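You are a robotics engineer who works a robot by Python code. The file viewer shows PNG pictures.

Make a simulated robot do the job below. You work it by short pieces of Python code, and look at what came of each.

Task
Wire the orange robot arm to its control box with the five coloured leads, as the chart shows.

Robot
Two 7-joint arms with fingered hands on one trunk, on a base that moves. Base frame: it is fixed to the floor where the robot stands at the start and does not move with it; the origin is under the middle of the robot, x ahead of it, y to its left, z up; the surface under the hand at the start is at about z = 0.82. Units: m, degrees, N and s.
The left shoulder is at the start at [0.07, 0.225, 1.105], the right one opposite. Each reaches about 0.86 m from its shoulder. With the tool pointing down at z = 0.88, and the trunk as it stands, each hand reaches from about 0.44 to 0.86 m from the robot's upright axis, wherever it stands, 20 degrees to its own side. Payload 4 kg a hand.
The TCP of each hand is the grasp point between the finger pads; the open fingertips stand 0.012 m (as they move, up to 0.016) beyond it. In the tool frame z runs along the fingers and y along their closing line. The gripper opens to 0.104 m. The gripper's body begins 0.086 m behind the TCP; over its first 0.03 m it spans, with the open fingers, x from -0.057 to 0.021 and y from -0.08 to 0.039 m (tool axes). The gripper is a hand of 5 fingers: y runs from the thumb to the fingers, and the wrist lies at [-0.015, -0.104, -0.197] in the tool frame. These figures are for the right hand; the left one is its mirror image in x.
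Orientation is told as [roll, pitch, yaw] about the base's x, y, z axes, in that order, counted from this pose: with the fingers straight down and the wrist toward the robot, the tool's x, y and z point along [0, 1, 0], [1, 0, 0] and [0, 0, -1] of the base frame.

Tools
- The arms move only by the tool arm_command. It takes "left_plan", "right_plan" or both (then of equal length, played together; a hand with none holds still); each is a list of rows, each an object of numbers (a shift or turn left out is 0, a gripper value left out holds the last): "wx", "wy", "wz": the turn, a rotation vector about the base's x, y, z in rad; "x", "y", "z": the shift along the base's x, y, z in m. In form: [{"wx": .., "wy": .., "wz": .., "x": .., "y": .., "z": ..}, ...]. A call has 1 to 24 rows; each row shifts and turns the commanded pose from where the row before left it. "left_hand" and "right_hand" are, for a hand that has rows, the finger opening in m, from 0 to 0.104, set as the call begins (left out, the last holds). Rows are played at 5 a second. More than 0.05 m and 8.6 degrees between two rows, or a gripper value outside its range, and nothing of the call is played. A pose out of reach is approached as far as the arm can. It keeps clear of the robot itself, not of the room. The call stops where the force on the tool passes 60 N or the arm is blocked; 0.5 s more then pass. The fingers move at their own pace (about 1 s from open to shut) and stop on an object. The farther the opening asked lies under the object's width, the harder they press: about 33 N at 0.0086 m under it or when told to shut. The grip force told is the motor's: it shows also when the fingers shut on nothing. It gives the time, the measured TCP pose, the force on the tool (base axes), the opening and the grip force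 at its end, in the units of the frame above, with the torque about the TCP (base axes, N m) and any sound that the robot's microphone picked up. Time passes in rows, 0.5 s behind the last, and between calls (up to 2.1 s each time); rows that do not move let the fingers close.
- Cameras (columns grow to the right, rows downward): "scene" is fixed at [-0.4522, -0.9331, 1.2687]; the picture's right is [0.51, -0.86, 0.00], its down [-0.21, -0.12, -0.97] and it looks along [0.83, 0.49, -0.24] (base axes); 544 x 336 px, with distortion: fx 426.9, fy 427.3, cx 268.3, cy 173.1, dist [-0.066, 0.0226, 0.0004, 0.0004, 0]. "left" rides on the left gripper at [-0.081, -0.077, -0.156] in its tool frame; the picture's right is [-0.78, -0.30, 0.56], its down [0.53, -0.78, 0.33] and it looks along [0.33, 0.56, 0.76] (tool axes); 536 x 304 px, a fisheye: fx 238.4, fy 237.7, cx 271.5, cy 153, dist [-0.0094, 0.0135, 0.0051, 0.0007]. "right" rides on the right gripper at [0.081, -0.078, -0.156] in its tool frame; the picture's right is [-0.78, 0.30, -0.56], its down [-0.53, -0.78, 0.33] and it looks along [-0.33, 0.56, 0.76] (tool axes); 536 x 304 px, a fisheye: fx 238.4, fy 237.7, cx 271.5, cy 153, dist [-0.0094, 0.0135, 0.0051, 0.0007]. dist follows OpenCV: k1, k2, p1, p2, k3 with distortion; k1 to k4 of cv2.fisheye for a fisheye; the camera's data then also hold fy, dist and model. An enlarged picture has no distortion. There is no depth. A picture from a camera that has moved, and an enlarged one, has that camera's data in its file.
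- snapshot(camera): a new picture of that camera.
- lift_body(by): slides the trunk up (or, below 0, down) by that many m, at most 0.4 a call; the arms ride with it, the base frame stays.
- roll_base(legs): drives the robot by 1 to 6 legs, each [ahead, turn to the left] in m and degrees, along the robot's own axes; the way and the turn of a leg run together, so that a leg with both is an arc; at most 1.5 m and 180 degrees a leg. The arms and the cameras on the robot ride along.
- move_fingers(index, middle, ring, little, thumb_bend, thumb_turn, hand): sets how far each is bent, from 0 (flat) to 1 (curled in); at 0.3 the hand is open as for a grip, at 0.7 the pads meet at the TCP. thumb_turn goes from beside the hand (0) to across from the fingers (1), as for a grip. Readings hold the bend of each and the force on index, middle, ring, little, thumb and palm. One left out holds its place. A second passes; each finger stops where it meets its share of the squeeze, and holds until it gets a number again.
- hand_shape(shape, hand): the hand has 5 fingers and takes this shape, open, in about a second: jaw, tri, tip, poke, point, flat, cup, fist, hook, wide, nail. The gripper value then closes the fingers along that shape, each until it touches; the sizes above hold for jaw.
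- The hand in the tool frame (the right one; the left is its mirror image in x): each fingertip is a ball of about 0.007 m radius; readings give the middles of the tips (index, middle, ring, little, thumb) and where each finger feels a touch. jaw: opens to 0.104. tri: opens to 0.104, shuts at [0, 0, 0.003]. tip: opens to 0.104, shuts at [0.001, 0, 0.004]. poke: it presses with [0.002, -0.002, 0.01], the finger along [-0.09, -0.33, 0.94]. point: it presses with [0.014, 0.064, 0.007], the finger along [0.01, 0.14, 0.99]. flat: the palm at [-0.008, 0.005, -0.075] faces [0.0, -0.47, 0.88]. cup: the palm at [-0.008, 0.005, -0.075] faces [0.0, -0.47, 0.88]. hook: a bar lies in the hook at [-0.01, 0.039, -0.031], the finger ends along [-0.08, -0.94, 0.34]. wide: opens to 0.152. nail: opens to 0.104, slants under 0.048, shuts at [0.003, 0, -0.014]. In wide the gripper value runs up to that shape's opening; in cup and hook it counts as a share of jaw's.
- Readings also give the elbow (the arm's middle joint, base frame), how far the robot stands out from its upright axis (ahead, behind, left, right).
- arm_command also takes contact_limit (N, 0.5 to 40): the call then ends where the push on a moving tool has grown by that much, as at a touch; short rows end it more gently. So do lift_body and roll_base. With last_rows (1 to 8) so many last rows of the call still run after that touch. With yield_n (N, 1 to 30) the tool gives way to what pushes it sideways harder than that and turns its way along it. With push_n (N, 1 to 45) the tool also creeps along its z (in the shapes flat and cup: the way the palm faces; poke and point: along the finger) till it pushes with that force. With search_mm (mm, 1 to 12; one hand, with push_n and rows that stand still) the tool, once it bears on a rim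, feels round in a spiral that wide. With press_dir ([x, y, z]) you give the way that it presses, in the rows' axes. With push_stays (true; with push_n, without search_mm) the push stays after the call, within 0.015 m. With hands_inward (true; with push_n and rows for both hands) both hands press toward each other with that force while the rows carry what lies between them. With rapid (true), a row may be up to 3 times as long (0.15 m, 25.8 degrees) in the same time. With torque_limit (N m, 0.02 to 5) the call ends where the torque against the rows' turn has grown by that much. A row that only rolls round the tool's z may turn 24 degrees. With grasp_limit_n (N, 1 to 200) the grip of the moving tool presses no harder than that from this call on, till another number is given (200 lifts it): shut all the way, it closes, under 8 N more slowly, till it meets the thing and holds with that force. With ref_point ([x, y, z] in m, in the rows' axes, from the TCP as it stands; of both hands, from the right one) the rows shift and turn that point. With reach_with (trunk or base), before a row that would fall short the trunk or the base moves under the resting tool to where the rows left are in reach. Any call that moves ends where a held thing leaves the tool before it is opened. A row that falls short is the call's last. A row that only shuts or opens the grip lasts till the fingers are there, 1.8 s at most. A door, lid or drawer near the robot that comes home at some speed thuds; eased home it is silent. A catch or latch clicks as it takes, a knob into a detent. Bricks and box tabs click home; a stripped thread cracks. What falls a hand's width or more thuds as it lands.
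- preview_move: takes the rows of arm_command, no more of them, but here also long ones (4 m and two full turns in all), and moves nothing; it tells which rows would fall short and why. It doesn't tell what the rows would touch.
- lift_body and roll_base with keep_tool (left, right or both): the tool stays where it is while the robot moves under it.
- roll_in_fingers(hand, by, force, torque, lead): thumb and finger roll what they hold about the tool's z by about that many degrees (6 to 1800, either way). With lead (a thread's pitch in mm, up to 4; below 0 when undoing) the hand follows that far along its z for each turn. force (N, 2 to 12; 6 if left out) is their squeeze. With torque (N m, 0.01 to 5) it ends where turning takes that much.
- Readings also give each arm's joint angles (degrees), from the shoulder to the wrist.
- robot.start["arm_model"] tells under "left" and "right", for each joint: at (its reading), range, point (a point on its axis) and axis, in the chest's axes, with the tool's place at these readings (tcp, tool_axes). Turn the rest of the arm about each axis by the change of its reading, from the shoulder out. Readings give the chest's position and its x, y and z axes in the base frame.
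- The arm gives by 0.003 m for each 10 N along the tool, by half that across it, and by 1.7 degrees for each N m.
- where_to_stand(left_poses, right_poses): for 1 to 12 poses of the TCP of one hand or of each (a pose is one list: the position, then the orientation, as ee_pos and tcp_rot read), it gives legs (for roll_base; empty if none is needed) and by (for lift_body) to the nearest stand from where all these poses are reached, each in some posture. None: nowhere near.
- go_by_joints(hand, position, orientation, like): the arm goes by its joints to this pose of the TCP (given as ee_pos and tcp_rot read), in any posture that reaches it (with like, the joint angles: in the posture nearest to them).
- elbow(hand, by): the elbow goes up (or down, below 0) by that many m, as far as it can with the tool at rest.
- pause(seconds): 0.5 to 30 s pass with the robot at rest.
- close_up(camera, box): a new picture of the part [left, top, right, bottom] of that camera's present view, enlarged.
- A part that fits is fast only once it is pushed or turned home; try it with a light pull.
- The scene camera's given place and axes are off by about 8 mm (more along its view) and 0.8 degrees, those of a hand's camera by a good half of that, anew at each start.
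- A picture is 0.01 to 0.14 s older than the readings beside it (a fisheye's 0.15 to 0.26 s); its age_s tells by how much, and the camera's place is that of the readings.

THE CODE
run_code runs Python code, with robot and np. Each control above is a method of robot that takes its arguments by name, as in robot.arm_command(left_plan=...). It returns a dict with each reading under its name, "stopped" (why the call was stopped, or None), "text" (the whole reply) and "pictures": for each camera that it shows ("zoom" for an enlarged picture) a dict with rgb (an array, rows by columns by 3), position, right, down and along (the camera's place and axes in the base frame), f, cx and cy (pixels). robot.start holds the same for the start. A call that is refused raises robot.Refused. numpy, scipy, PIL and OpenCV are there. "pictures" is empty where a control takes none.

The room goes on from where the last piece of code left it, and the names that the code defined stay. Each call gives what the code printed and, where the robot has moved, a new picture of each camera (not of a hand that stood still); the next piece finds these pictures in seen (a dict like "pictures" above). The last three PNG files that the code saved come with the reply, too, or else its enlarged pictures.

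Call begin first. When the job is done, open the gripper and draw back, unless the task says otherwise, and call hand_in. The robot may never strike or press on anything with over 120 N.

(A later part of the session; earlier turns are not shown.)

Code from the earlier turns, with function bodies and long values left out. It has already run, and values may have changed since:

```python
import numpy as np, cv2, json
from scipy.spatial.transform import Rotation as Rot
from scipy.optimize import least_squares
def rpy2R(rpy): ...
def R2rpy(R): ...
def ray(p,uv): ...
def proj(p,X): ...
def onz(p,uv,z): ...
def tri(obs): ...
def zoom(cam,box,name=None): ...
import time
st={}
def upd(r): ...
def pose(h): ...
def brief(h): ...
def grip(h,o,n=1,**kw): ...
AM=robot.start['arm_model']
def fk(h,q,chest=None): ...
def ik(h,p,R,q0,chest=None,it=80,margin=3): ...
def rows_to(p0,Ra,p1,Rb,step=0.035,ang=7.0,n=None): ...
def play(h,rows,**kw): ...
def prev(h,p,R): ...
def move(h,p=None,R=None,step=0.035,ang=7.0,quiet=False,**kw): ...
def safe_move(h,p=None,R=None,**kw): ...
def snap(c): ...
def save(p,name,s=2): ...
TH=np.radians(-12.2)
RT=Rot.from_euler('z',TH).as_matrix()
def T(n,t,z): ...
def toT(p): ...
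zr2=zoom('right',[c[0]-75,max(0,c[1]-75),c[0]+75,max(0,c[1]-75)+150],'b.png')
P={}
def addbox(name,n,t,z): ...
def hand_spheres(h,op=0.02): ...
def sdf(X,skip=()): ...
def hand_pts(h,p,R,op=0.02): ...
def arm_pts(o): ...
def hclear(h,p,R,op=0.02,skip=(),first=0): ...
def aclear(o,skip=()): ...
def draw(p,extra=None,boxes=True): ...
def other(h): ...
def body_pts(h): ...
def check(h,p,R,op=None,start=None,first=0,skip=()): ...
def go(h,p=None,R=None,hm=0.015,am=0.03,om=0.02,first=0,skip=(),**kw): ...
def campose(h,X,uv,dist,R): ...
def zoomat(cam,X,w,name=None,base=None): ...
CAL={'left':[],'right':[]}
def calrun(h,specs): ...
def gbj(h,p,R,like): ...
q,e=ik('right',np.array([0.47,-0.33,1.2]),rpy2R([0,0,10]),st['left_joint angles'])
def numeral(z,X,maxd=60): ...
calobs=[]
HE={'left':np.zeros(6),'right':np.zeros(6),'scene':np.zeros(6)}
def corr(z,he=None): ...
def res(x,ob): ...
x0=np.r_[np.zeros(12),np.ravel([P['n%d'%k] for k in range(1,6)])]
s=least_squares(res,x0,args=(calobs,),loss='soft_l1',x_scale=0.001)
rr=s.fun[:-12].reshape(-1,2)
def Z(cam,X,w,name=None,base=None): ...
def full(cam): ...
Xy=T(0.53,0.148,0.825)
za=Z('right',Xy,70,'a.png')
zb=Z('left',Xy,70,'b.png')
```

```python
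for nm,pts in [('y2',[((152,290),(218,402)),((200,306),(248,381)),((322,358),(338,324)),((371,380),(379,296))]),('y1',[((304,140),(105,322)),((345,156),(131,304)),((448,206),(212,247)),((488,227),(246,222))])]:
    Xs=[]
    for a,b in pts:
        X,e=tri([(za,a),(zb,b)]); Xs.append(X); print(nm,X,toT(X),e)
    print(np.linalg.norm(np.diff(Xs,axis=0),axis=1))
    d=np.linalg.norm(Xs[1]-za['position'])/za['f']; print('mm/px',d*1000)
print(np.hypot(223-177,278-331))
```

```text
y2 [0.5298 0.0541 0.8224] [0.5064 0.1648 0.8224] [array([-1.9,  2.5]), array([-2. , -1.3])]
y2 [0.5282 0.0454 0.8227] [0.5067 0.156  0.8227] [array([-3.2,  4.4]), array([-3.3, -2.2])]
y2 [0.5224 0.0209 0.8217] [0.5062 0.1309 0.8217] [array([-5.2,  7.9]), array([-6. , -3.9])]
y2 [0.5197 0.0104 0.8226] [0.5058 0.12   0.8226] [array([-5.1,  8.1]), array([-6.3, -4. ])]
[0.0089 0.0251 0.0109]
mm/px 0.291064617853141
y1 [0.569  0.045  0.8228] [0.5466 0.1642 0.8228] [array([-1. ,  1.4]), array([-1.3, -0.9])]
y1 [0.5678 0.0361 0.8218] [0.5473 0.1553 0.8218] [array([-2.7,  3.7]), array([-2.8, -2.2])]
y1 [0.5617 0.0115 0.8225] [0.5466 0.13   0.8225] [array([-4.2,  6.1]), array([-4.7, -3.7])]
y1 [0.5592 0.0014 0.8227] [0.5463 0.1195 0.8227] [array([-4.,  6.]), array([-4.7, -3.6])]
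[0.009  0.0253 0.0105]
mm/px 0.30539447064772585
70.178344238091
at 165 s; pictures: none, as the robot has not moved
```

```python
print({a:(b if a!='rgb' else b.shape) for a,b in za.items()})
b=full('right'); print({a:(b_ if a!='rgb' else b_.shape) for a,b_ in b.items()})
def warp(src,dst):
    H,W=dst['rgb'].shape[:2]; u,v=np.meshgrid(np.arange(W),np.arange(H))
    d=((u-dst['cx'])/dst['f'])[...,None]*dst['right']+((v-dst['cy'])/dst['f'])[...,None]*dst['down']+dst['along']
    x,y,z=d@src['right'],d@src['down'],d@src['along']
    r=np.hypot(x,y); th=np.arctan2(r,z); k=src['dist']; td=th*(1+k[0]*th**2+k[1]*th**4+k[2]*th**6+k[3]*th**8)
    return cv2.remap(src['rgb'],np.float32(src['cx']+src['f']*x/r*td),np.float32(src['cy']+src['fy']*y/r*td),cv2.INTER_CUBIC)
w=warp(b,za); save(np.hstack([w,(w//2+za['rgb']//2)]),'a.png',1)
```

```text
{'position': array([0.4461, 0.024 , 1.0957]), 'right': array([ 0.    , -0.7827,  0.6223]), 'down': array([-0.751 , -0.4112, -0.5167]), 'along': array([ 0.6602, -0.4674, -0.5879]), 'f': 982.1, 'cx': 1092.3, 'cy': -28.6, 'age_s': 0.237, 'rgb': (536, 536, 3), 'cam': 'right', 'Rcam': array([[-0.0012, -0.7508,  0.6605],
       [-0.7892, -0.405 , -0.4617],
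       [ 0.6141, -0.5218, -0.5921]]), 'tool': (array([ 0.5446, -0.0788,  0.9681]), array([[ 0.1822,  0.9506,  0.2512],
       [ 0.9833, -0.1762, -0.0466],
       [-0.    ,  0.2554, -0.9668]]))}
{'position': array([0.4461, 0.024 , 1.0957]), 'right': array([ 0.0002, -0.7827,  0.6223]), 'down': array([-0.751 , -0.4111, -0.5167]), 'along': array([ 0.6602, -0.4674, -0.5879]), 'f': 238.4, 'cx': 271.5, 'cy': 153.0, 'fy': 237.7, 'dist': array([-0.0094,  0.0135,  0.0051,  0.0007]), 'model': 'fisheye', 'age_s': 0.218, 'rgb': (304, 536, 3), 'cam': 'right', 'Rcam': array([[-0.0011, -0.7508,  0.6605],
       [-0.7892, -0.405 , -0.4617],
       [ 0.6141, -0.5218, -0.5921]]), 'tool': (array([ 0.5446, -0.0788,  0.9681]), array([[ 0.1822,  0.9506,  0.2512],
       [ 0.9833, -0.1762, -0.0466],
       [-0.    ,  0.2554, -0.9668]]))}
at 167 s; pictures: a.png
```

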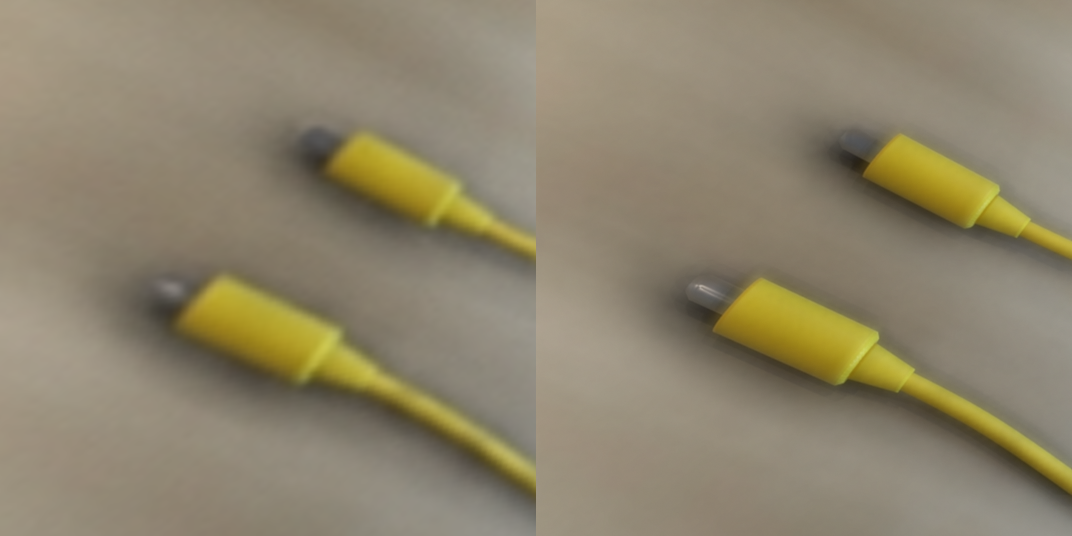

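```python
HUE={'yellow':(20,35),'green':(55,88),'purple':(122,142),'blue':(104,121),'red':(170,186)}
def cmask(im,col,smin=110,vmin=45):
    hsv=cv2.cvtColor(cv2.GaussianBlur(im,(0,0),0.8),cv2.COLOR_RGB2HSV).astype(int); H=hsv[...,0]; lo,hi=HUE[col]
    m=(((H>=lo)&(H<=hi))|((H+180>=lo)&(H+180<=hi)))&(hsv[...,1]>smin)&(hsv[...,2]>vmin)
    m=cv2.morphologyEx(m.astype(np.uint8),cv2.MORPH_CLOSE,np.ones((3,3),np.uint8))
    return m
def projs(p,X):
    X=X-p['position']; z=X@p['along']
    return np.c_[p['cx']+p['f']*(X@p['right'])/z,p['cy']+p['f']*(X@p['down'])/z]
DIM=dict(r=0.0055,L=0.025,pin=0.009,rp=0.002,c1=0.0038,c2=0.0025,Lc=0.0105)
def perp(a):
    u=np.cross(a,[0,0,1.]) if abs(a[2])<0.9 else np.cross(a,[1.,0,0]); u/=np.linalg.norm(u); return u,np.cross(a,u)
_ang=np.linspace(0,2*np.pi,40,endpoint=False)
def plug_polys(z,F,a,D=None):
    D=D or DIM; u,v=perp(a); C=np.outer(np.cos(_ang),u)+np.outer(np.sin(_ang),v)
    def hull(rings):
        pts=projs(z,np.vstack([F+a*s+C*r for s,r in rings])); i=cv2.convexHull(np.float32(pts),returnPoints=False)[:,0]; return pts[i]
    return [hull([(0,D['r']),(-D['L']+0.001,D['r']),(-D['L'],D['r']-0.001)]),hull([(-D['L'],D['c1']),(-D['L']-D['Lc'],D['c2'])]),hull([(0,D['rp']),(D['pin']-D['rp'],D['rp']),(D['pin']-0.3*D['rp'],0.7*D['rp']),(D['pin'],0.1*D['rp'])])]
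def sdpoly(Pg,Q):
    A=Pg; B=np.roll(Pg,-1,0); E=B-A; W=Q[:,None]-A[None]
    t=np.clip((W*E).sum(2)/np.maximum((E*E).sum(1),1e-12),0,1); d=np.linalg.norm(W-t[...,None]*E,axis=2).min(1)
    cr=E[:,0]*W[...,1]-E[:,1]*W[...,0]; ins=(cr>=0).all(1)|(cr<=0).all(1)
    return np.where(ins,-d,d)
def edgepts(z,col,smin=110,dark=None):
    m=cmask(z['rgb'],col,smin); cs,_=cv2.findContours(m,cv2.RETR_EXTERNAL,cv2.CHAIN_APPROX_NONE)
    cs=[c[:,0] for c in cs if len(c)>40]
    if not cs: return np.zeros((0,2))
    Q=np.vstack(cs).astype(float); H,W=m.shape
    Q=Q[(Q[:,0]>1)&(Q[:,1]>1)&(Q[:,0]<W-2)&(Q[:,1]<H-2)]
    return Q[::2]
def pxmm(z,X): return z['f']/((X-z['position'])@z['along'])/1000
def fit_plug(zs,col,F,a,smin=110,zfix=None,dims=False,tips=None,gate=(4,2,1.0),prior=None):
    F=np.array(F,float); a=np.array(a,float)/np.linalg.norm(a); Qs=[edgepts(z,col,smin) for z in zs]; D=dict(DIM)
    for g in gate:
        sel=[]
        for z,Q in zip(zs,Qs):
            pl=plug_polys(z,F,a,D); k=pxmm(z,F)
            if len(Q)==0: sel.append(Q); continue
            d=np.minimum(sdpoly(pl[0],Q),sdpoly(pl[1],Q))/k
            e0,e1=projs(z,np.array([F-a*(D['L']+D['Lc']-0.002),F])); ax=(e1-e0)/np.linalg.norm(e1-e0)
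            sel.append(Q[(np.abs(d)<g)&(((Q-e0)@ax)>0)])
        u,v=perp(a)
        def un(x):
            DD=dict(D)
            if dims: DD['r']+=x[5]*1e-3; DD['L']+=x[6]*1e-3; DD['c1']+=x[7]*1e-3; DD['c2']+=x[8]*1e-3
            aa=a+(u*x[3]+v*x[4])*0.03; return F+x[:3]*1e-3,aa/np.linalg.norm(aa),DD
        def f(x):
            FF,aa,DD=un(x); out=[]
            for z,Q in zip(zs,sel):
                if len(Q)==0: continue
                pl=plug_polys(z,FF,aa,DD); out.append((np.minimum(sdpoly(pl[0],Q),sdpoly(pl[1],Q))+0.5)/pxmm(z,F))
            if tips:
                for z,t in zip(zs,tips):
                    if t is not None:
                        e=(projs(z,np.array([FF+aa*(DD['pin']-DD['rp'])]))[0]-t)/pxmm(z,F); out.append(np.tile(e,15))
            if zfix is not None: out.append(np.tile([(FF[2]-zfix)*1000,aa[2]*30],60))
            if prior is not None: out.append(prior(FF,aa))
            out.append(x*0.02)
            return np.concatenate(out)
        s=least_squares(f,np.zeros(9 if dims else 5),loss='cauchy',f_scale=0.15*g+0.1,diff_step=None,x_scale=1.0,jac=lambda x:np.array([(f(x+0.02*e)-f(x-0.02*e))/0.04 for e in np.eye(len(x))]).T,max_nfev=30)
        F,a,D=un(s.x)
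    info=dict(n=[len(q) for q in sel],med=round(float(np.median(np.abs(s.fun))),3))
    if dims: info['D']=D
    return F,a,info
def over(z,plugs=(),pts=(),col=None):
    im=z['rgb'].copy()
    for F,a in plugs:
        for pg in plug_polys(z,F,a): cv2.polylines(im,[np.int32(np.round(pg*16))],True,(255,0,255),1,cv2.LINE_AA,4)
    for X in pts:
        c=np.int32(np.round(proj(z,X))); cv2.drawMarker(im,tuple(int(v) for v in c),(0,255,255),cv2.MARKER_CROSS,9,1)
    return im
def sheet(ims,name='a.png',s=1):
    H=max(i.shape[0] for i in ims); save(np.hstack([np.pad(i,((0,H-i.shape[0]),(0,0),(0,0))) for i in ims]),name,s)
res_=[]
for F0 in [T(0.5067,0.156,0.8227),T(0.5473,0.1553,0.822)]:
    F,a,inf=fit_plug([za,zb],'yellow',F0,T(0,1,0),smin=140,dims=True); print(toT(F),toT(a),inf); res_.append((F,a))
sheet([over(za,res_),over(zb,res_)])
```

```text
[0.5071 0.1558 0.826 ] [ 0.0245  0.9996 -0.0103] {'n': [197, 25], 'med': 0.057, 'D': {'r': np.float64(0.005872768775566794), 'L': np.float64(0.025676444056869033), 'pin': 0.009, 'rp': 0.002, 'c1': np.float64(0.004058437816194314), 'c2': np.float64(0.002411652955238952), 'Lc': 0.0105}}
[0.5474 0.1551 0.8242] [ 0.032   0.9984 -0.0457] {'n': [161, 16], 'med': 0.061, 'D': {'r': np.float64(0.005978428032499741), 'L': np.float64(0.025406556092406524), 'pin': 0.009, 'rp': 0.002, 'c1': np.float64(0.004093308474017642), 'c2': np.float64(0.002348224092814522), 'Lc': 0.0105}}
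at 167 s; pictures: a.png
```

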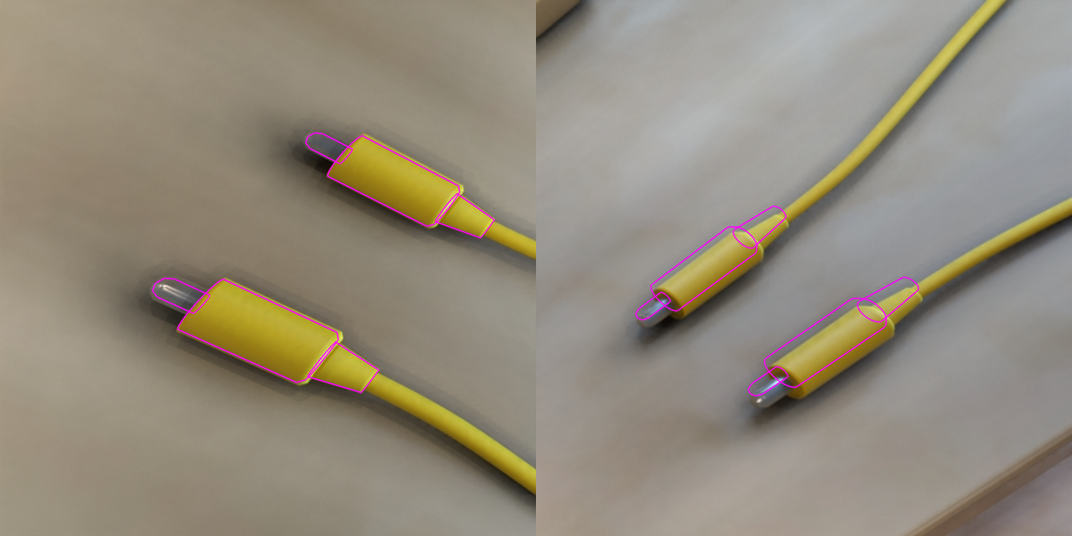

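```python
DIM.update(r=0.006,L=0.026,c1=0.0041,c2=0.0024,Lc=0.010)
ims=[]
for z,pp in [(za,[(200,306),(345,156)]),(zb,[(248,381),(131,304)])]:
    res_=[]
    for uv in pp:
        F0=onz(z,uv,0.826)
        F,a,inf=fit_plug([z],'yellow',F0,T(0,1,0),smin=140,zfix=0.826,dims=True); print(toT(F),toT(a),inf['n'],inf['med'],inf['D']['r'],inf['D']['L']); res_.append((F,a))
    ims.append(over(z,res_))
sheet(ims)
print(zb['position'],zb['f'],zb['cx'],zb['cy'],zb['tool'],fk('left',st['left_joint angles'])[:2])
```

```text
[0.5071 0.1559 0.826 ] [ 0.0224  0.9997 -0.    ] [195] 0.018 0.005876751930244226 0.025765912008913084
[0.5466 0.1551 0.826 ] [ 0.0124  0.9999 -0.    ] [163] 0.018 0.005947449066644575 0.025548447074506132
[0.5027 0.1579 0.826 ] [ 0.0189  0.9998 -0.    ] [96] 0.0 0.004492281717492401 0.025658624949920533
[0.5434 0.157  0.826 ] [ 0.0177  0.9998 -0.    ] [88] 0.001 0.005360777236156076 0.025203700178107524
[0.4541 0.1959 1.1382] 941.4 -565.4 557.3 (array([0.5583, 0.2505, 0.9794]), array([[ 0.3354,  0.9421, -0.0018],
       [ 0.942 , -0.3355, -0.0049],
       [-0.0052, -0.    , -1.    ]])) (array([0.5586, 0.2514, 0.9793]), array([[ 0.3344,  0.9424, -0.0006],
       [ 0.9424, -0.3344, -0.0034],
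       [-0.0034,  0.0006, -1.    ]]))
at 167 s; pictures: a.png
```

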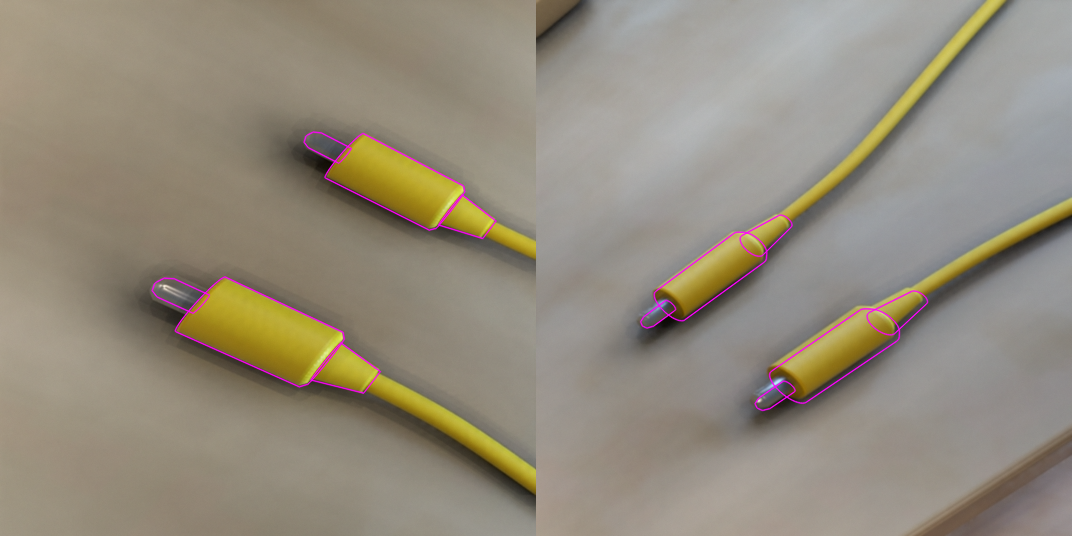

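```python
def gR(h,d,a,flip=False,lean=0):
    """tool rotation gripping a plug with pin direction d (horizontal) from above; a: tilt, pen grip unless flip"""
    d=np.array(d,float); d/=np.linalg.norm(d); up=np.array([0,0,1.]); up=up-d*(up@d); up/=np.linalg.norm(up)
    up=Rot.from_rotvec(d*np.radians(lean)).apply(up)
    a=np.radians(a); z=d*np.sin(a)-up*np.cos(a); e=d*np.cos(a)+up*np.sin(a)
    x=-e if (h=='right')!=flip else e
    return np.array([x,np.cross(z,x),z]).T
def chestof(n,t,hd,z): return (T(n,t,z),Rot.from_euler('z',TH+np.radians(hd)).as_matrix())
rng=np.random.default_rng(0)
SEEDS=[[45,45,-30,90,50,-70,15],[80,30,-70,60,80,-60,0],[60,70,-20,60,60,-80,20],[90,60,-30,50,20,-90,60],[100,20,-110,50,110,-70,-40],[30,20,-20,80,-30,-60,90],[60,30,0,70,-60,-50,120],[60,30,-40,70,100,50,-100]]
def bestik(h,p,R,ch,seeds=SEEDS):
    out=[]
    for q0 in seeds:
        q,e=ik(h,p,R,q0,ch,it=30,margin=4)
        if e<1e-3: out.append((aclear(fk(h,q,ch)[2]),q))
    return sorted(out,key=lambda o:-o[0][0])
t0=time.time()
for nm,X,d in [('red',T(0.878,-0.385,0.83),T(0,-1,0)),('red2',T(0.918,-0.385,0.83),T(0,-1,0)),('blue',T(0.917,-0.028,0.83),T(0,1,0))]:
    res_=[]
    for h in ['right','left']:
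      for flip in (False,True):
        for a in (-30,0,30,45):
          for lean in (-30,-15,0,15,30):
            R=gR(h,d,a,flip,lean); p=X
            hc=hclear(h,p,R,skip=('table',))
            if hc[0]<0.02: continue
            wr=p+R@np.array([-0.015 if h=='right' else 0.015,-0.104,-0.197])
            for hd in (-60,-30,0,30,55):
              for z in (1.1,1.25,1.35):
                ch=chestof(0.16,0.09,hd,z)
                sh=ch[0]+ch[1]@np.array([0.07,-0.225 if h=='right' else 0.225,0])
                if np.linalg.norm(wr-sh)>0.635: continue
                o=bestik(h,p,R,ch,SEEDS[:4])
                if o: res_.append((min(o[0][0][0],hc[0]),h,flip,a,lean,hd,z,hc,o[0][0],np.round(o[0][1])))
    res_.sort(key=lambda r:-r[0]); print(nm,len(res_),time.time()-t0)
    for r in res_[:8]: print(r)
```

```text
red 31 2.7204527854919434
(-0.0129, 'right', False, -30, 0, 30, 1.1, (0.0215, 'chart', 21), (-0.0129, 'chart', 12), array([ 17.,  88., -44.,  35., 160., -57., -39.]))
(-0.0255, 'right', False, 30, -30, 55, 1.25, (0.0428, 'chartbase', 5), (-0.0255, 'chart', 11), array([  45.,   85., -139.,   34.,  160.,  -33.,  -32.]))
(-0.0357, 'right', False, 45, -30, 55, 1.25, (0.0431, 'chartbase', 5), (-0.0357, 'chart', 11), array([  53.,   89., -132.,   48.,  100.,  -29.,    6.]))
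(-0.036, 'right', False, 30, -15, 30, 1.35, (0.0268, 'chart', 20), (-0.036, 'chart', 13), array([ 44.,  59., -89.,  29.,  74., -29.,  11.]))
(-0.0362, 'right', False, 30, -15, 55, 1.1, (0.0268, 'chart', 20), (-0.0362, 'chart', 13), array([  44.,  119., -100.,   70.,   97.,  -30.,    5.]))
(-0.0366, 'right', False, 0, -15, 30, 1.25, (0.0224, 'chart', 20), (-0.0366, 'chart', 13), array([ 25.,  65., -17.,  30.,  78., -55., -22.]))
(-0.0369, 'right', False, 0, -15, 30, 1.1, (0.0224, 'chart', 20), (-0.0369, 'chart', 13), array([ 64.,  87., -74.,  50.,  99., -60.,  -9.]))
(-0.0369, 'right', False, 30, -15, 30, 1.1, (0.0268, 'chart', 20), (-0.0369, 'chart', 12), array([ 70.,  88., -82.,  70.,  61., -61.,  10.]))
red2 37 6.02706503868103
(-0.0298, 'right', False, 30, -15, 55, 1.25, (0.0483, 'wall', 16), (-0.0298, 'chart', 11), array([  49.,   87., -141.,   40.,  160.,  -15.,  -28.]))
(-0.0354, 'right', False, -30, 15, 30, 1.1, (0.03, 'chart', 21), (-0.0354, 'chart', 12), array([ 10.,  69.,  21.,  29., 110., -62., -43.]))
(-0.0357, 'right', False, 30, 0, 30, 1.35, (0.0282, 'chart', 20), (-0.0357, 'chart', 12), array([ 27.,  52., -33.,  26.,  27., -23.,  17.]))
(-0.0359, 'right', False, 30, 0, 30, 1.25, (0.0282, 'chart', 20), (-0.0359, 'chart', 13), array([ 11.,  66., -20.,  56.,  30., -40.,  21.]))
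(-0.0359, 'right', False, 30, 0, 55, 1.1, (0.0282, 'chart', 20), (-0.0359, 'chart', 13), array([  61.,  120., -106.,   72.,   65.,  -25.,   30.]))
(-0.0366, 'right', False, 30, -15, 30, 1.25, (0.0483, 'wall', 16), (-0.0366, 'chart', 11), array([ 36.,  63., -40.,  38.,  47., -49.,  -2.]))
(-0.0367, 'right', False, 30, -15, 55, 1.1, (0.0483, 'wall', 16), (-0.0367, 'chart', 11), array([  65.,  113., -102.,   58.,   88.,  -42.,   -2.]))
(-0.0367, 'right', False, 30, 0, 30, 1.1, (0.0282, 'chart', 20), (-0.0367, 'chart', 12), array([ 66.,  89., -83.,  72.,  50., -48.,  25.]))
blue 64 11.25716757774353
(-0.0085, 'left', False, 30, 0, -60, 1.1, (0.0274, 'chart', 20), (-0.0085, 'chart', 11), array([  41.,   60.,  -34.,   84.,   20., -106.,   51.]))
(-0.0116, 'left', False, 30, 15, -60, 1.1, (0.0493, 'wall', 16), (-0.0116, 'toparm', 10), array([  49.,   58.,  -36.,   72.,   30., -107.,   40.]))
(-0.0116, 'left', False, 45, 15, -60, 1.1, (0.0499, 'wall', 16), (-0.0116, 'chart', 9), array([  57.,   54.,  -50.,   65.,   25., -110.,   34.]))
(-0.0147, 'left', True, 30, -30, -60, 1.1, (0.0432, 'chartbase', 4), (-0.0147, 'chart', 9), array([  76.,   52.,  -78.,   43.,   76., -110., -114.]))
(-0.0151, 'right', True, 30, 30, 55, 1.25, (0.0364, 'wall', 4), (-0.0151, 'chart', 10), array([ 27.,  87., -79.,  52., 160., -41.,  -1.]))
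(-0.0157, 'left', False, 45, 30, -60, 1.1, (0.0322, 'wall', 16), (-0.0157, 'chart', 8), array([  64.,   50.,  -53.,   49.,   33., -109.,   22.]))
(-0.0166, 'left', False, 45, 0, -60, 1.1, (0.0345, 'chartbase', 21), (-0.0166, 'chart', 10), array([  51.,   56.,  -50.,   75.,   15., -111.,   46.]))
(-0.0223, 'right', True, 30, 15, 55, 1.35, (0.0422, 'toparm', 21), (-0.0223, 'chart', 12), array([ 29.,  76., -99.,  48.,  33.,  25., 130.]))
at 167 s; pictures: none, as the robot has not moved
```

```python
from scipy.optimize import minimize
def arm_pts(o):
    X=[];r=[]
    for f in np.linspace(0,1,7): X.append(o[1]+(o[3]-o[1])*f); r.append(0.06)
    for f in np.linspace(0.1,0.95,10): X.append(o[3]+(o[5]-o[3])*f); r.append(0.052-0.010*f)
    return np.array(X),np.array(r)
CLOTH=np.array([[0.25,-0.208],[0.405,-0.342],[0.832,-0.747],[0.3,-1.15],[-0.093,-0.583]])
def optreach(h,X,d,tries=25,cloth=True,nmax=0.18,leanmax=12,seed=0,amax=45,x0s=None):
    rg=np.array(AM[h]['range']); rn=np.random.default_rng(seed); out=[]
    def parts(x):
        ch=chestof(x[7],x[8],np.degrees(x[9]),x[10]); p,R,o,a=fk(h,np.degrees(x[:7]),ch); return p,R,o
    def eq(x):
        p,R,o=parts(x); return np.r_[(p+R[:,2]*0.003-X)*10,R[:,1]@d]
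    def ineq(x):
        p,R,o=parts(x); X1,r1=hand_pts(h,p,R); X2,r2=arm_pts(o)
        dd,_=sdf(np.vstack([X1,X2]),('table','chartbase')); dd=dd-np.r_[r1,r2]
        tb=X1[:,2]-r1-0.82
        c=[(dd-x[11])*10,(tb[[10,11,12,13,14,15,16,17,21]]-0.003)*10,[np.sin(np.radians(leanmax))-R[2,1],np.sin(np.radians(leanmax))+R[2,1],-R[2,2]-np.cos(np.radians(amax))]]
        if cloth: c.append([(sdpoly(CLOTH,np.array([x[7:9]]))[0]-0.29)*10])
        return np.concatenate(c)
    bd=[(np.radians(a+5),np.radians(b-5)) for a,b in rg]+[(-0.3,nmax),(-0.8,0.6),(-1.5,1.5),(1.05,1.44),(-0.1,0.08)]
    for k in range(tries):
        q=np.array(SEEDS[k%len(SEEDS)])+rn.normal(0,25,7); q=np.clip(q,rg[:,0]+6,rg[:,1]-6)
        x0=np.r_[np.radians(q),nmax,rn.uniform(0.08,0.3) if cloth else rn.uniform(-0.6,0.3),rn.uniform(0,0.8)*(1 if h=='right' else -1.3),rn.uniform(1.1,1.4),-0.05]
        s=minimize(lambda x:-x[11]*10,x0,jac=lambda x:np.r_[np.zeros(11),-10],method='SLSQP',bounds=bd,constraints=[dict(type='eq',fun=eq),dict(type='ineq',fun=ineq)],options=dict(maxiter=60,ftol=1e-4))
        if np.abs(eq(s.x)).max()<0.01 and ineq(s.x).min()>-0.01: out.append(s.x)
    out.sort(key=lambda x:-x[11])
    for x in out[:4]:
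        p,R,o=parts(x); print(h,'cl %.3f'%x[11],'q',np.round(np.degrees(x[:7])),'base',np.round(x[7:9],2),round(np.degrees(x[9])),'z %.2f'%x[10],'tool z',np.round(toT(R[:,2]),2),'y',np.round(toT(R[:,1]),2),'wrist',np.round(toT(o[5]),3),'elb',np.round(toT(o[3]),2))
    return out
t0=time.time()
print('red'); o1=optreach('right',T(0.878,-0.385,0.828),T(0,-1,0),tries=10); print(time.time()-t0)
print('blue'); o2=optreach('right',T(0.917,-0.028,0.828),T(0,1,0),tries=10); o3=optreach('left',T(0.917,-0.028,0.828),T(0,1,0),tries=10); print(time.time()-t0)
```

```text
red
right cl -0.031 q [  7.  82. -35.  65.  84. -22.  10.] base [0.17 0.07] 26 z 1.23 tool z [ 0.05 -0.04 -1.  ] y [ 1.   -0.    0.05] wrist [ 0.764 -0.391  1.023] elb [ 0.49 -0.38  1.17]
right cl -0.032 q [ 55.  67. -94.  45.  96. -27.   2.] base [0.17 0.07] 23 z 1.30 tool z [-0.16 -0.16 -0.97] y [ 0.99 -0.   -0.16] wrist [ 0.806 -0.368  1.042] elb [ 0.55 -0.33  1.22]
right cl -0.033 q [  51.   21.  137.   18.   23.   -8. -167.] base [0.17 0.07] 15 z 1.41 tool z [ 0.14 -0.43 -0.89] y [0.99 0.   0.16] wrist [ 0.745 -0.312  0.996] elb [ 0.54 -0.2   1.2 ]
right cl -0.041 q [  33.   71.   90.    7.  -78. -100.  167.] base [0.18 0.07] 57 z 1.13 tool z [ 0.04 -0.61 -0.79] y [-1.   -0.   -0.05] wrist [ 0.975 -0.252  0.983] elb [ 0.7  -0.13  1.05]
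13.599265575408936
blue
right cl -0.000 q [-16.  55.  33.   9. 132. -23. -94.] base [0.18 0.48] 51 z 1.34 tool z [ 0.2  -0.25 -0.95] y [0.98 0.   0.21] wrist [0.774 0.007 1.   ] elb [0.59 0.19 1.16]
right cl -0.001 q [  8.  51.  47.  69.   8. -51. -29.] base [0.18 0.59] 29 z 1.05 tool z [ 0.15 -0.69 -0.71] y [ 0.98 -0.    0.21] wrist [0.783 0.099 0.958] elb [0.51 0.21 0.86]
right cl -0.001 q [ 21.  53.  39.  17. -40. -18.  20.] base [0.05 0.43] 47 z 1.24 tool z [ 0.15 -0.69 -0.71] y [ 0.98 -0.    0.21] wrist [0.783 0.099 0.958] elb [0.51 0.21 1.07]
right cl -0.002 q [  47.   86. -110.   70.  159.   -3.   -7.] base [0.18 0.07] 57 z 1.33 tool z [-0.2   0.28 -0.94] y [ 0.98  0.   -0.21] wrist [ 0.854 -0.099  1.034] elb [ 0.69 -0.15  1.29]
left cl 0.004 q [ 65.  45. -78.  50.  88. -13.  35.] base [0.05 0.  ] -29 z 1.14 tool z [ 0.16 -0.62 -0.77] y [ 0.98 -0.    0.21] wrist [0.784 0.108 0.951] elb [0.52 0.25 1.04]
left cl 0.004 q [ 40.  40. -68.  43. 159.  27. -26.] base [0.18 0.37] -64 z 1.33 tool z [ 0.16 -0.62 -0.77] y [ 0.98 -0.    0.21] wrist [0.784 0.108 0.951] elb [0.66 0.33 1.13]
left cl 0.004 q [ 50.  31. -27.  62.  30. -43.  57.] base [0.08 0.19] -37 z 1.07 tool z [ 0.16 -0.62 -0.77] y [0.98 0.   0.21] wrist [0.784 0.108 0.951] elb [0.55 0.31 0.9 ]
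left cl 0.004 q [ 34.  37. -19.  80.  33. -44.  55.] base [0.12 0.08] -34 z 1.10 tool z [ 0.16 -0.62 -0.77] y [0.98 0.   0.21] wrist [0.784 0.108 0.951] elb [0.55 0.3  0.89]
38.540499687194824
at 167 s; pictures: none, as the robot has not moved
```

```python
go('left',[0.52,0.33,1.05],rpy2R([0,0,-10]))
go('right',[0.45,-0.3,1.12],rpy2R([0,0,0]))
go('right',[0.25,-0.62,1.15],rpy2R([0,15,-50]))
pf2=full('right'); save(pf2,'a.png')
# floor map
def floormap(p,z=0,n0=-1.2,n1=1.2,t0=-1.9,t1=0.5,res=0.003):
    N,Tt=np.meshgrid(np.arange(n1,n0,-res),np.arange(t1,t0,-res),indexing='ij')
    X=np.stack([N,Tt,np.full_like(N,z)],-1)@RT.T-p['position']
    x,y,zz=X@p['right'],X@p['down'],X@p['along']
    if p.get('model')=='fisheye':
        r=np.hypot(x,y); th=np.arctan2(r,zz); k=p['dist']; td=th*(1+k[0]*th**2+k[1]*th**4+k[2]*th**6+k[3]*th**8)
        u=p['cx']+p['f']*x/r*td; v=p['cy']+p['fy']*y/r*td
    else: u=p['cx']+p['f']*x/zz; v=p['cy']+p['f']*y/zz
    im=cv2.remap(p['rgb'],np.float32(u),np.float32(v),cv2.INTER_CUBIC)
    stp=0.2 if res>0.002 else 0.05
    for n in np.arange(np.ceil(n0/stp)*stp,n1,stp):
        r_=int((n1-n)/res); cv2.line(im,(0,r_),(12,r_),(255,255,255),1); cv2.putText(im,'%.2f'%n,(14,r_+4),0,0.4,(255,255,255),1)
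    for t in np.arange(np.ceil(t0/stp)*stp,t1,stp):
        c_=int((t1-t)/res); cv2.line(im,(c_,0),(c_,12),(255,255,255),1); cv2.putText(im,'%.2f'%t,(c_-14,24),0,0.4,(255,255,255),1)
    return im
save(floormap(pf2),'b.png',1)
```

```text
left at [0.5198 0.3307 1.0506] [  0.3  -0.3 -10.3] err 0.0009 0.5 F [0.7, -0.5, -0.1] q [25.3, 61.3, -21.6, 114.3, 54.1, -71.5, 22.9]
right at [ 0.4513 -0.2987  1.1225] [ 0.2 -0.4  0.2] err 0.0031 0.5 F [0.2, 0.4, 0.9] q [22.2, 50.6, -3.8, 133.6, 48.1, -101.2, 35.1]
right at [ 0.2522 -0.6198  1.1477] [ -0.   15.1 -49.9] err 0.0032 0.1 F [-0.7, -0.1, 0.2] q [-41.3, 57.5, 77.9, 110.8, 61.9, -107.9, 30.0]
at 178 s; pictures: scene, right, left, a.png, b.png
```

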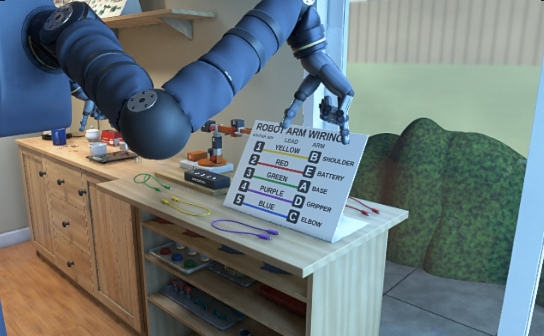

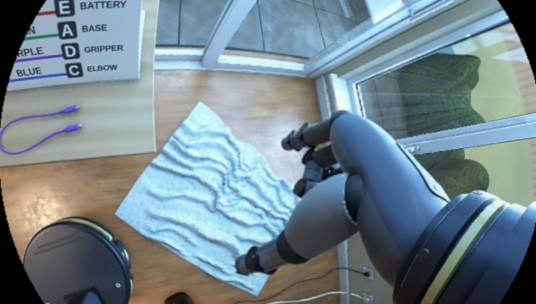

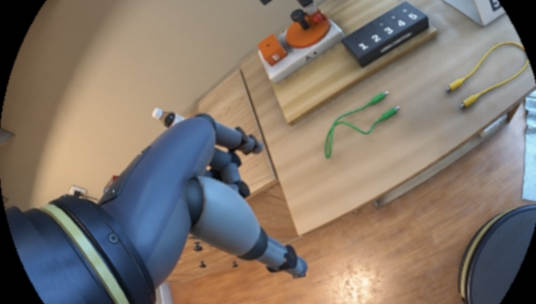

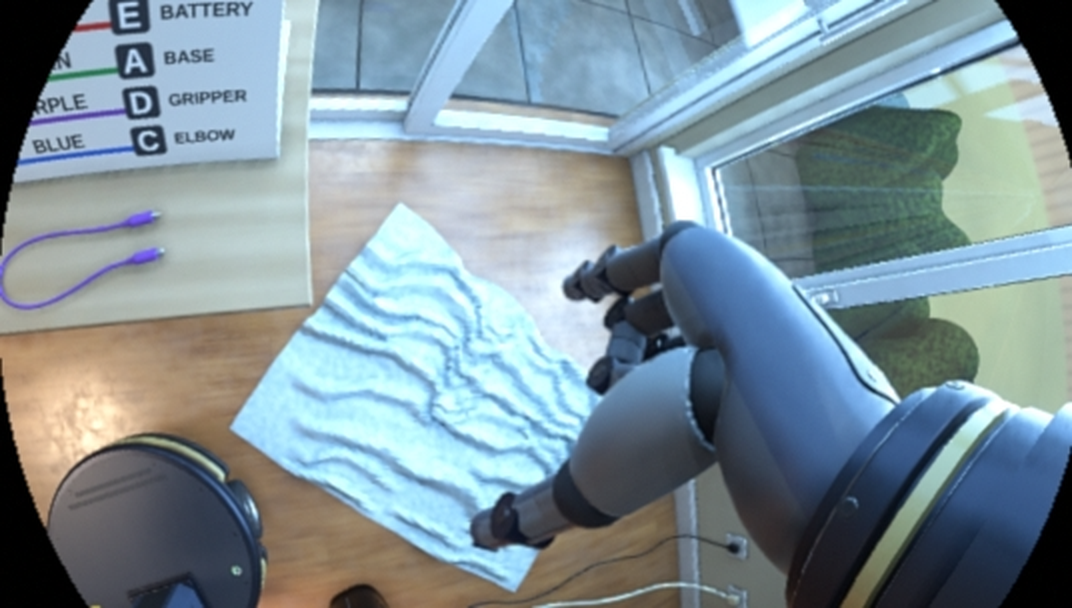

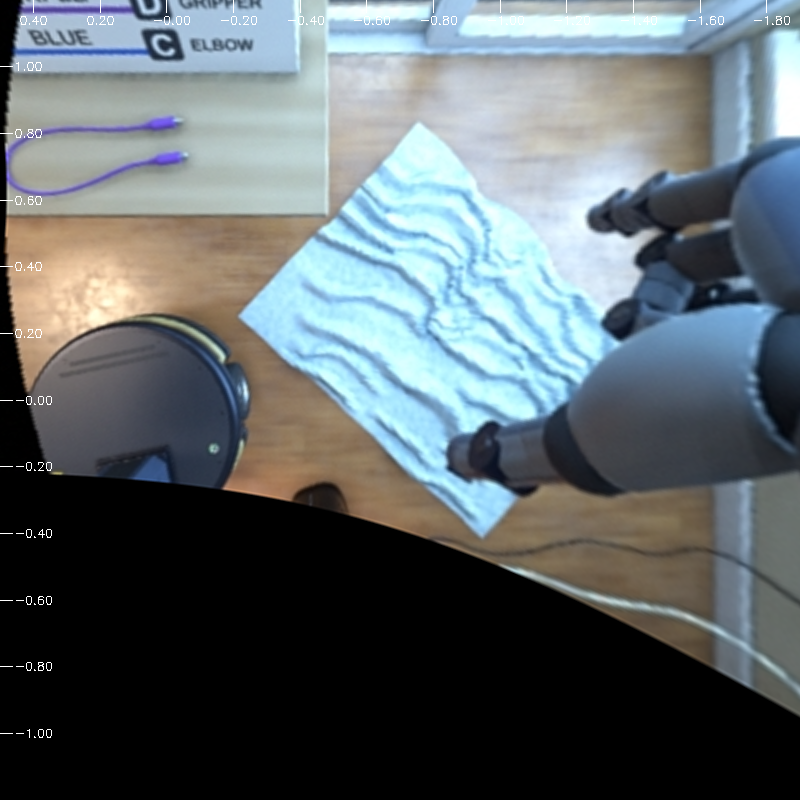

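```python
go('right',[0.42,-0.4,1.1],rpy2R([0,0,-10]))
go('left',[0.66,0.2,1.0],rpy2R([0,-10,-50]))
go('left',[0.72,0.14,0.97],rpy2R([0,-25,-65]))
pl=full('left'); save(pl,'a.png')
zc=Z('left',T(0.78,-0.1,0.9),170,'b.png')
```

```text
right at [ 0.4186 -0.4003  1.1002] [ -0.1   0.2 -10.1] err 0.0014 0.2 F [0.2, 0.3, 0.4] q [-35.7, 77.4, 39.0, 131.7, 58.3, -72.2, 45.8]
left at [0.6586 0.1991 0.9974] [ -0.3  -9.8 -49.9] err 0.0031 0.4 F [0.2, 0.3, 0.8] q [46.6, 32.5, -34.6, 72.7, 73.3, -62.3, -36.2]
left at [0.7205 0.1406 0.9722] [  0.  -24.7 -64.7] err 0.0023 0.4 F [-0.3, 0.4, -0.2] q [58.0, 14.5, -27.3, 30.2, 91.8, -64.9, -82.3]
at 190 s; pictures: scene, right, left, a.png, b.png
```

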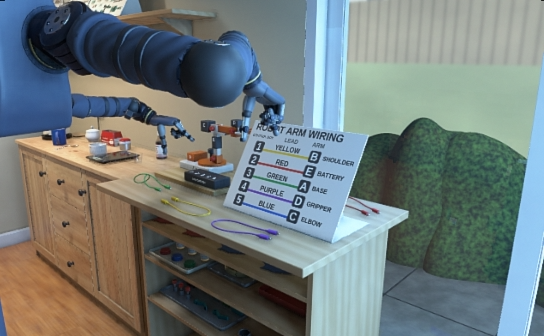

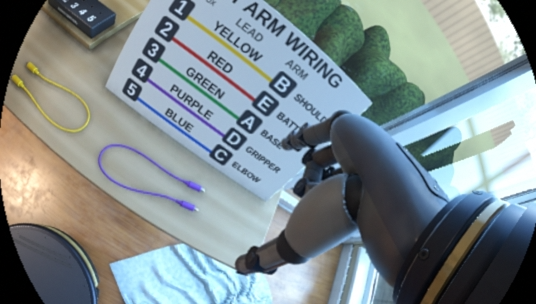

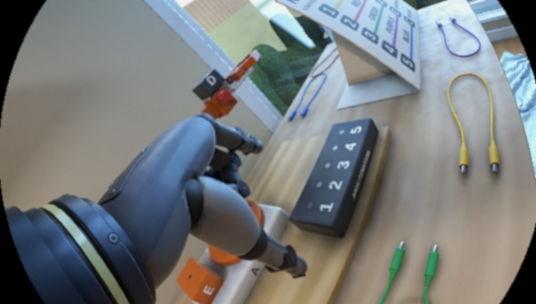

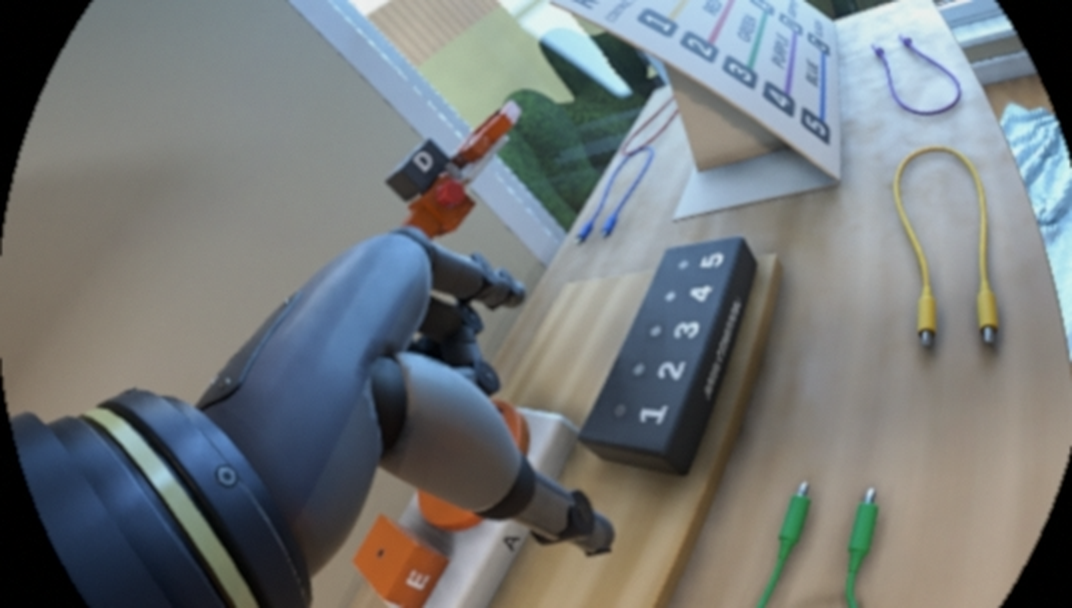

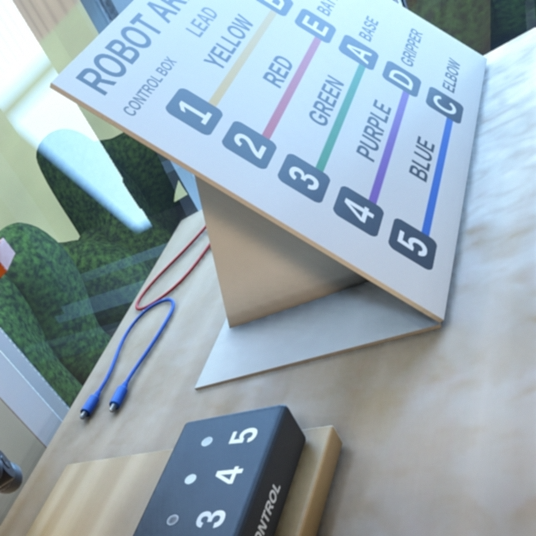

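```python
X1,e=tri([(zc,(442,324)),(corr(dict(zr2,cam='right',Rcam=np.array([zr2['right'],zr2['down'],zr2['along']]).T)),(219,471))]); print(toT(X1),e)
X2,e=tri([(zc,(51,85)),(corr(dict(zr2,cam='right',Rcam=np.array([zr2['right'],zr2['down'],zr2['along']]).T)),(516,293))]); print(toT(X2),e)
print(toT(onz(zc,(196,388),0.822)),toT(onz(zc,(442,326),0.822)))
Xe=X1+(X2-X1)*0.2; print(toT(Xe))
grip('left',0.0)
Rp=gR('left',T(0,-1,0),45,flip=True)
print(R2rpy(Rp))
go('left',[0.62,0.15,1.0],rpy2R([-10,-10,-30]))
print(check('left',Xe+T(0,0.04,0.02),Rp))
go('left',Xe+T(0,0.04,0.02),Rp)
```

```text
[ 0.6207 -0.0138  0.8207] [array([-1.2, -0.1]), array([-0.9,  0.1])]
[ 0.7698 -0.019   1.0814] [array([-0.4, -0.4]), array([-0.3,  0.2])]
[ 0.8077 -0.0113  0.822 ] [ 0.6192 -0.0093  0.822 ]
[ 0.6505 -0.0148  0.8728]
[-45.    0.  -12.2]
left at [0.6225 0.1506 1.0007] [ -9.9 -10.4 -29.8] err 0.0027 0.5 F [-0.4, 0.5, -1.2] q [38.6, 34.1, -35.3, 90.5, 57.1, -57.5, 1.3]
{'hand': (0.0127, 'box', 15), 'arm': (0.1617, 'table', 16), 'oth': 0.328, 'ik': 0.0, 'q': array([ 41.,  -3., -36.,  47.,  58., -38.,  11.])}
NOT MOVED (clearance): {'hand': (0.0127, 'box', 15), 'arm': (0.1617, 'table', 16), 'oth': 0.328, 'ik': 0.0, 'q': array([ 41.,  -3., -36.,  47.,  58., -38.,  11.])}
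at 201 s; pictures: scene, left
```

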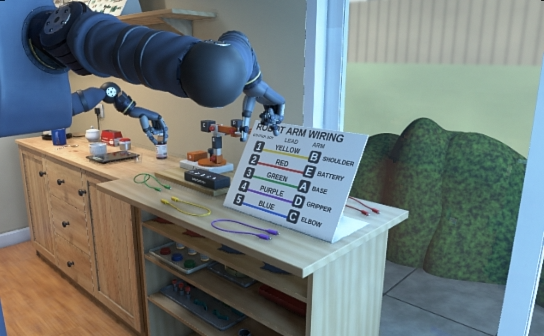

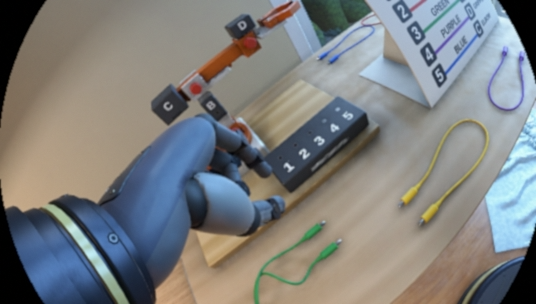

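```python
brief('left'); print(st['left_fingertips'],st['left_bend'],st['left_shape'])
r=grip('left',0.0,n=2); brief('left'); print(st['left_fingertips'])
Xe=X1+(X2-X1)*0.3; print(toT(Xe))
Rp=gR('left',T(0,-1,0),40,flip=True)
go('left',Xe+T(0,0.03,0.01),Rp)
```

```text
left p [0.6225, 0.1506, 1.0007] r [-9.9, -10.4, -29.8] F [-0.4, 0.5, -1.2] op 0.0233 gf 0.0 ff [0.0, 0.1, 0.0, 0.1, 0.0, 0.0] stop None
[[-0.0002, 0.0326, 0.0038], [0.0086, -0.0034, -0.0469], [0.0251, -0.0068, -0.055], [0.0355, -0.0076, -0.0626], [-0.0004, -0.0063, 0.0033]] [0.51, 0.93, 0.95, 0.96, 0.75, 1.0] tip
left p [0.6225, 0.1505, 1.0006] r [-9.9, -10.4, -29.9] F [0.4, -0.1, 0.0] op 0.0 gf 32.8 ff [0.0, 0.0, 0.0, 0.0, 0.0, 0.1] stop None
[[-0.0059, -0.0146, -0.0059], [0.0097, 0.0025, -0.0522], [0.025, -0.0051, -0.0653], [0.0368, -0.0054, -0.0702], [0.0053, 0.014, -0.0062]]
[ 0.6654 -0.0153  0.8989]
NOT MOVED (clearance): {'hand': (0.0137, 'chart', 0), 'arm': (0.182, 'box', 16), 'oth': 0.31, 'ik': 0.0, 'q': array([ 45.,  -6., -38.,  46.,  50., -40.,  18.])}
at 204 s; pictures: scene, left
```

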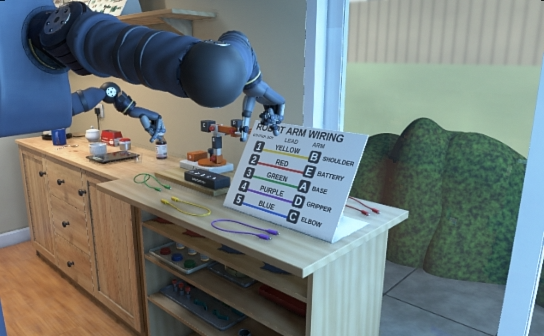

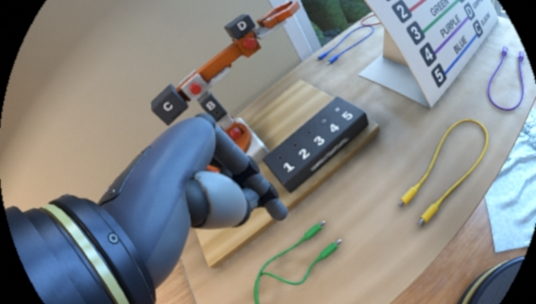

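```python
def tips(h): 
    f=np.array(st[h+'_fingertips']); return 'op %.4f gf %.1f idx %s th %s ff %s'%(st[h+'_opening'],st[h+'_grip_force'],f[0],f[4],st[h+'_finger forces'])
for o in [0.06,0.04,0.03,0.022,0.016,0.012,0.008,0.004]:
    grip('left',o,n=1,grasp_limit_n=10); print(o,tips('left'))
    upd(robot.pause(seconds=0.5)); print('   ',tips('left'))
```

```text
0.06 op 0.0626 gf 0.0 idx [0.0001 0.0364 0.0041] th [ 0.0014 -0.0381  0.0027] ff [0.1, 0.0, 0.0, 0.0, 0.0, 0.0]
    op 0.0631 gf 0.0 idx [0.0001 0.0364 0.0041] th [ 0.0014 -0.0381  0.0027] ff [0.0, 0.0, 0.1, 0.0, 0.0, 0.1]
0.04 op 0.0417 gf 0.0 idx [-0.0009  0.0269  0.0038] th [ 0.     -0.0287  0.003 ] ff [0.1, 0.0, 0.1, 0.0, 0.0, 0.1]
    op 0.0417 gf 0.1 idx [-0.0009  0.0269  0.0038] th [ 0.     -0.0287  0.003 ] ff [0.0, 0.0, 0.0, 0.0, 0.1, 0.1]
0.03 op 0.0294 gf 0.0 idx [-0.0013  0.0202  0.0041] th [ 0.0001 -0.0219  0.0027] ff [0.1, 0.0, 0.0, 0.1, 0.1, 0.0]
    op 0.0303 gf 0.0 idx [0.0002 0.0227 0.0038] th [ 0.0003 -0.0232  0.0031] ff [0.0, 0.1, 0.0, 0.0, 0.0, 0.0]
0.022 op 0.0193 gf 0.0 idx [-0.0001  0.0181  0.0035] th [-0.0001 -0.0191  0.0025] ff [0.0, 0.1, 0.0, 0.0, 0.0, 0.1]
    op 0.0189 gf 0.0 idx [-0.0001  0.0181  0.0035] th [-0.0001 -0.0191  0.0025] ff [0.1, 0.1, 0.1, 0.0, 0.1, 0.1]
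0.016 op 0.0178 gf 0.1 idx [-0.0009  0.0104  0.0025] th [-0.0012 -0.0107  0.0014] ff [0.1, 0.0, 0.0, 0.0, 0.0, 0.0]
    op 0.0174 gf 0.1 idx [-0.0009  0.0151  0.0044] th [ 0.0004 -0.0158  0.0032] ff [0.0, 0.0, 0.0, 0.1, 0.0, 0.0]
0.012 op 0.0138 gf 2.1 idx [-0.0024  0.0072  0.0017] th [-0.0005 -0.0075  0.0009] ff [0.0, 0.0, 0.0, 0.0, 0.0, 0.0]
    op 0.0113 gf 0.1 idx [-0.0019  0.0124  0.0039] th [ 0.0011 -0.0124  0.0035] ff [0.0, 0.0, 0.1, 0.0, 0.0, 0.1]
0.008 op 0.0097 gf 0.1 idx [-0.0023  0.0051  0.0017] th [-0.001  -0.0056  0.0012] ff [0.0, 0.0, 0.0, 0.1, 0.0, 0.0]
    op 0.0061 gf 0.1 idx [-0.0016  0.0107  0.004 ] th [ 0.0015 -0.0117  0.0038] ff [0.0, 0.0, 0.0, 0.0, 0.0, 0.1]
0.004 op 0.0044 gf 0.1 idx [-0.001   0.0107  0.0035] th [ 0.0003 -0.0099  0.003 ] ff [0.1, 0.0, 0.1, 0.0, 0.0, 0.1]
    op 0.0046 gf 0.0 idx [-0.001   0.0107  0.0035] th [ 0.0003 -0.0099  0.003 ] ff [0.0, 0.0, 0.1, 0.0, 0.0, 0.0]
at 224 s; pictures: scene, left
```

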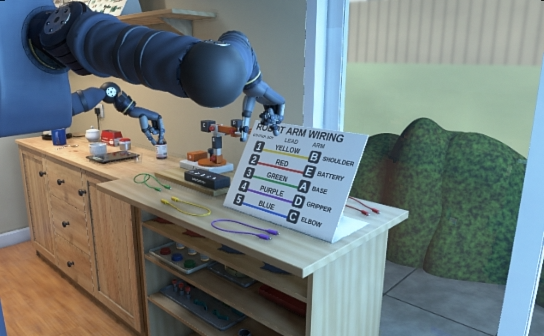

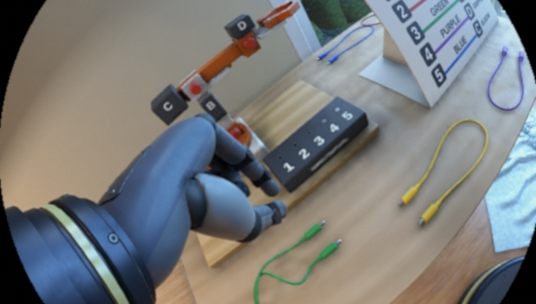

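```python
grip('left',0.03)
uu=T(0.149,0,0.261); uu/=np.linalg.norm(uu); nn=np.cross(uu,T(0,-1,0)); print(toT(nn))
b=np.radians(20); zz=T(0,-1,0)*np.cos(b)-uu*np.sin(b); Rp=np.array([np.cross(nn,zz),nn,zz]).T; print(R2rpy(Rp),np.linalg.det(Rp))
Xe=X1+(X2-X1)*0.35
go('left',Xe-zz*0.04,Rp,hm=0.012)
zc=Z('left',Xe,130,'a.png'); save(over(zc,pts=[Xe,X1,X2]),'a.png',1)
```

```text
[ 0.8684  0.     -0.4958]
[-70.      29.7212 -12.2   ] 1.0000000000000004
NOT MOVED (clearance): {'hand': (0.0069, 'box', 15), 'arm': (0.1479, 'box', 16), 'oth': 0.322, 'ik': 0.0253, 'q': array([ 55.,  -9., -36.,  19.,  87., -51.,  18.])}
at 229 s; pictures: scene, left, a.png
```

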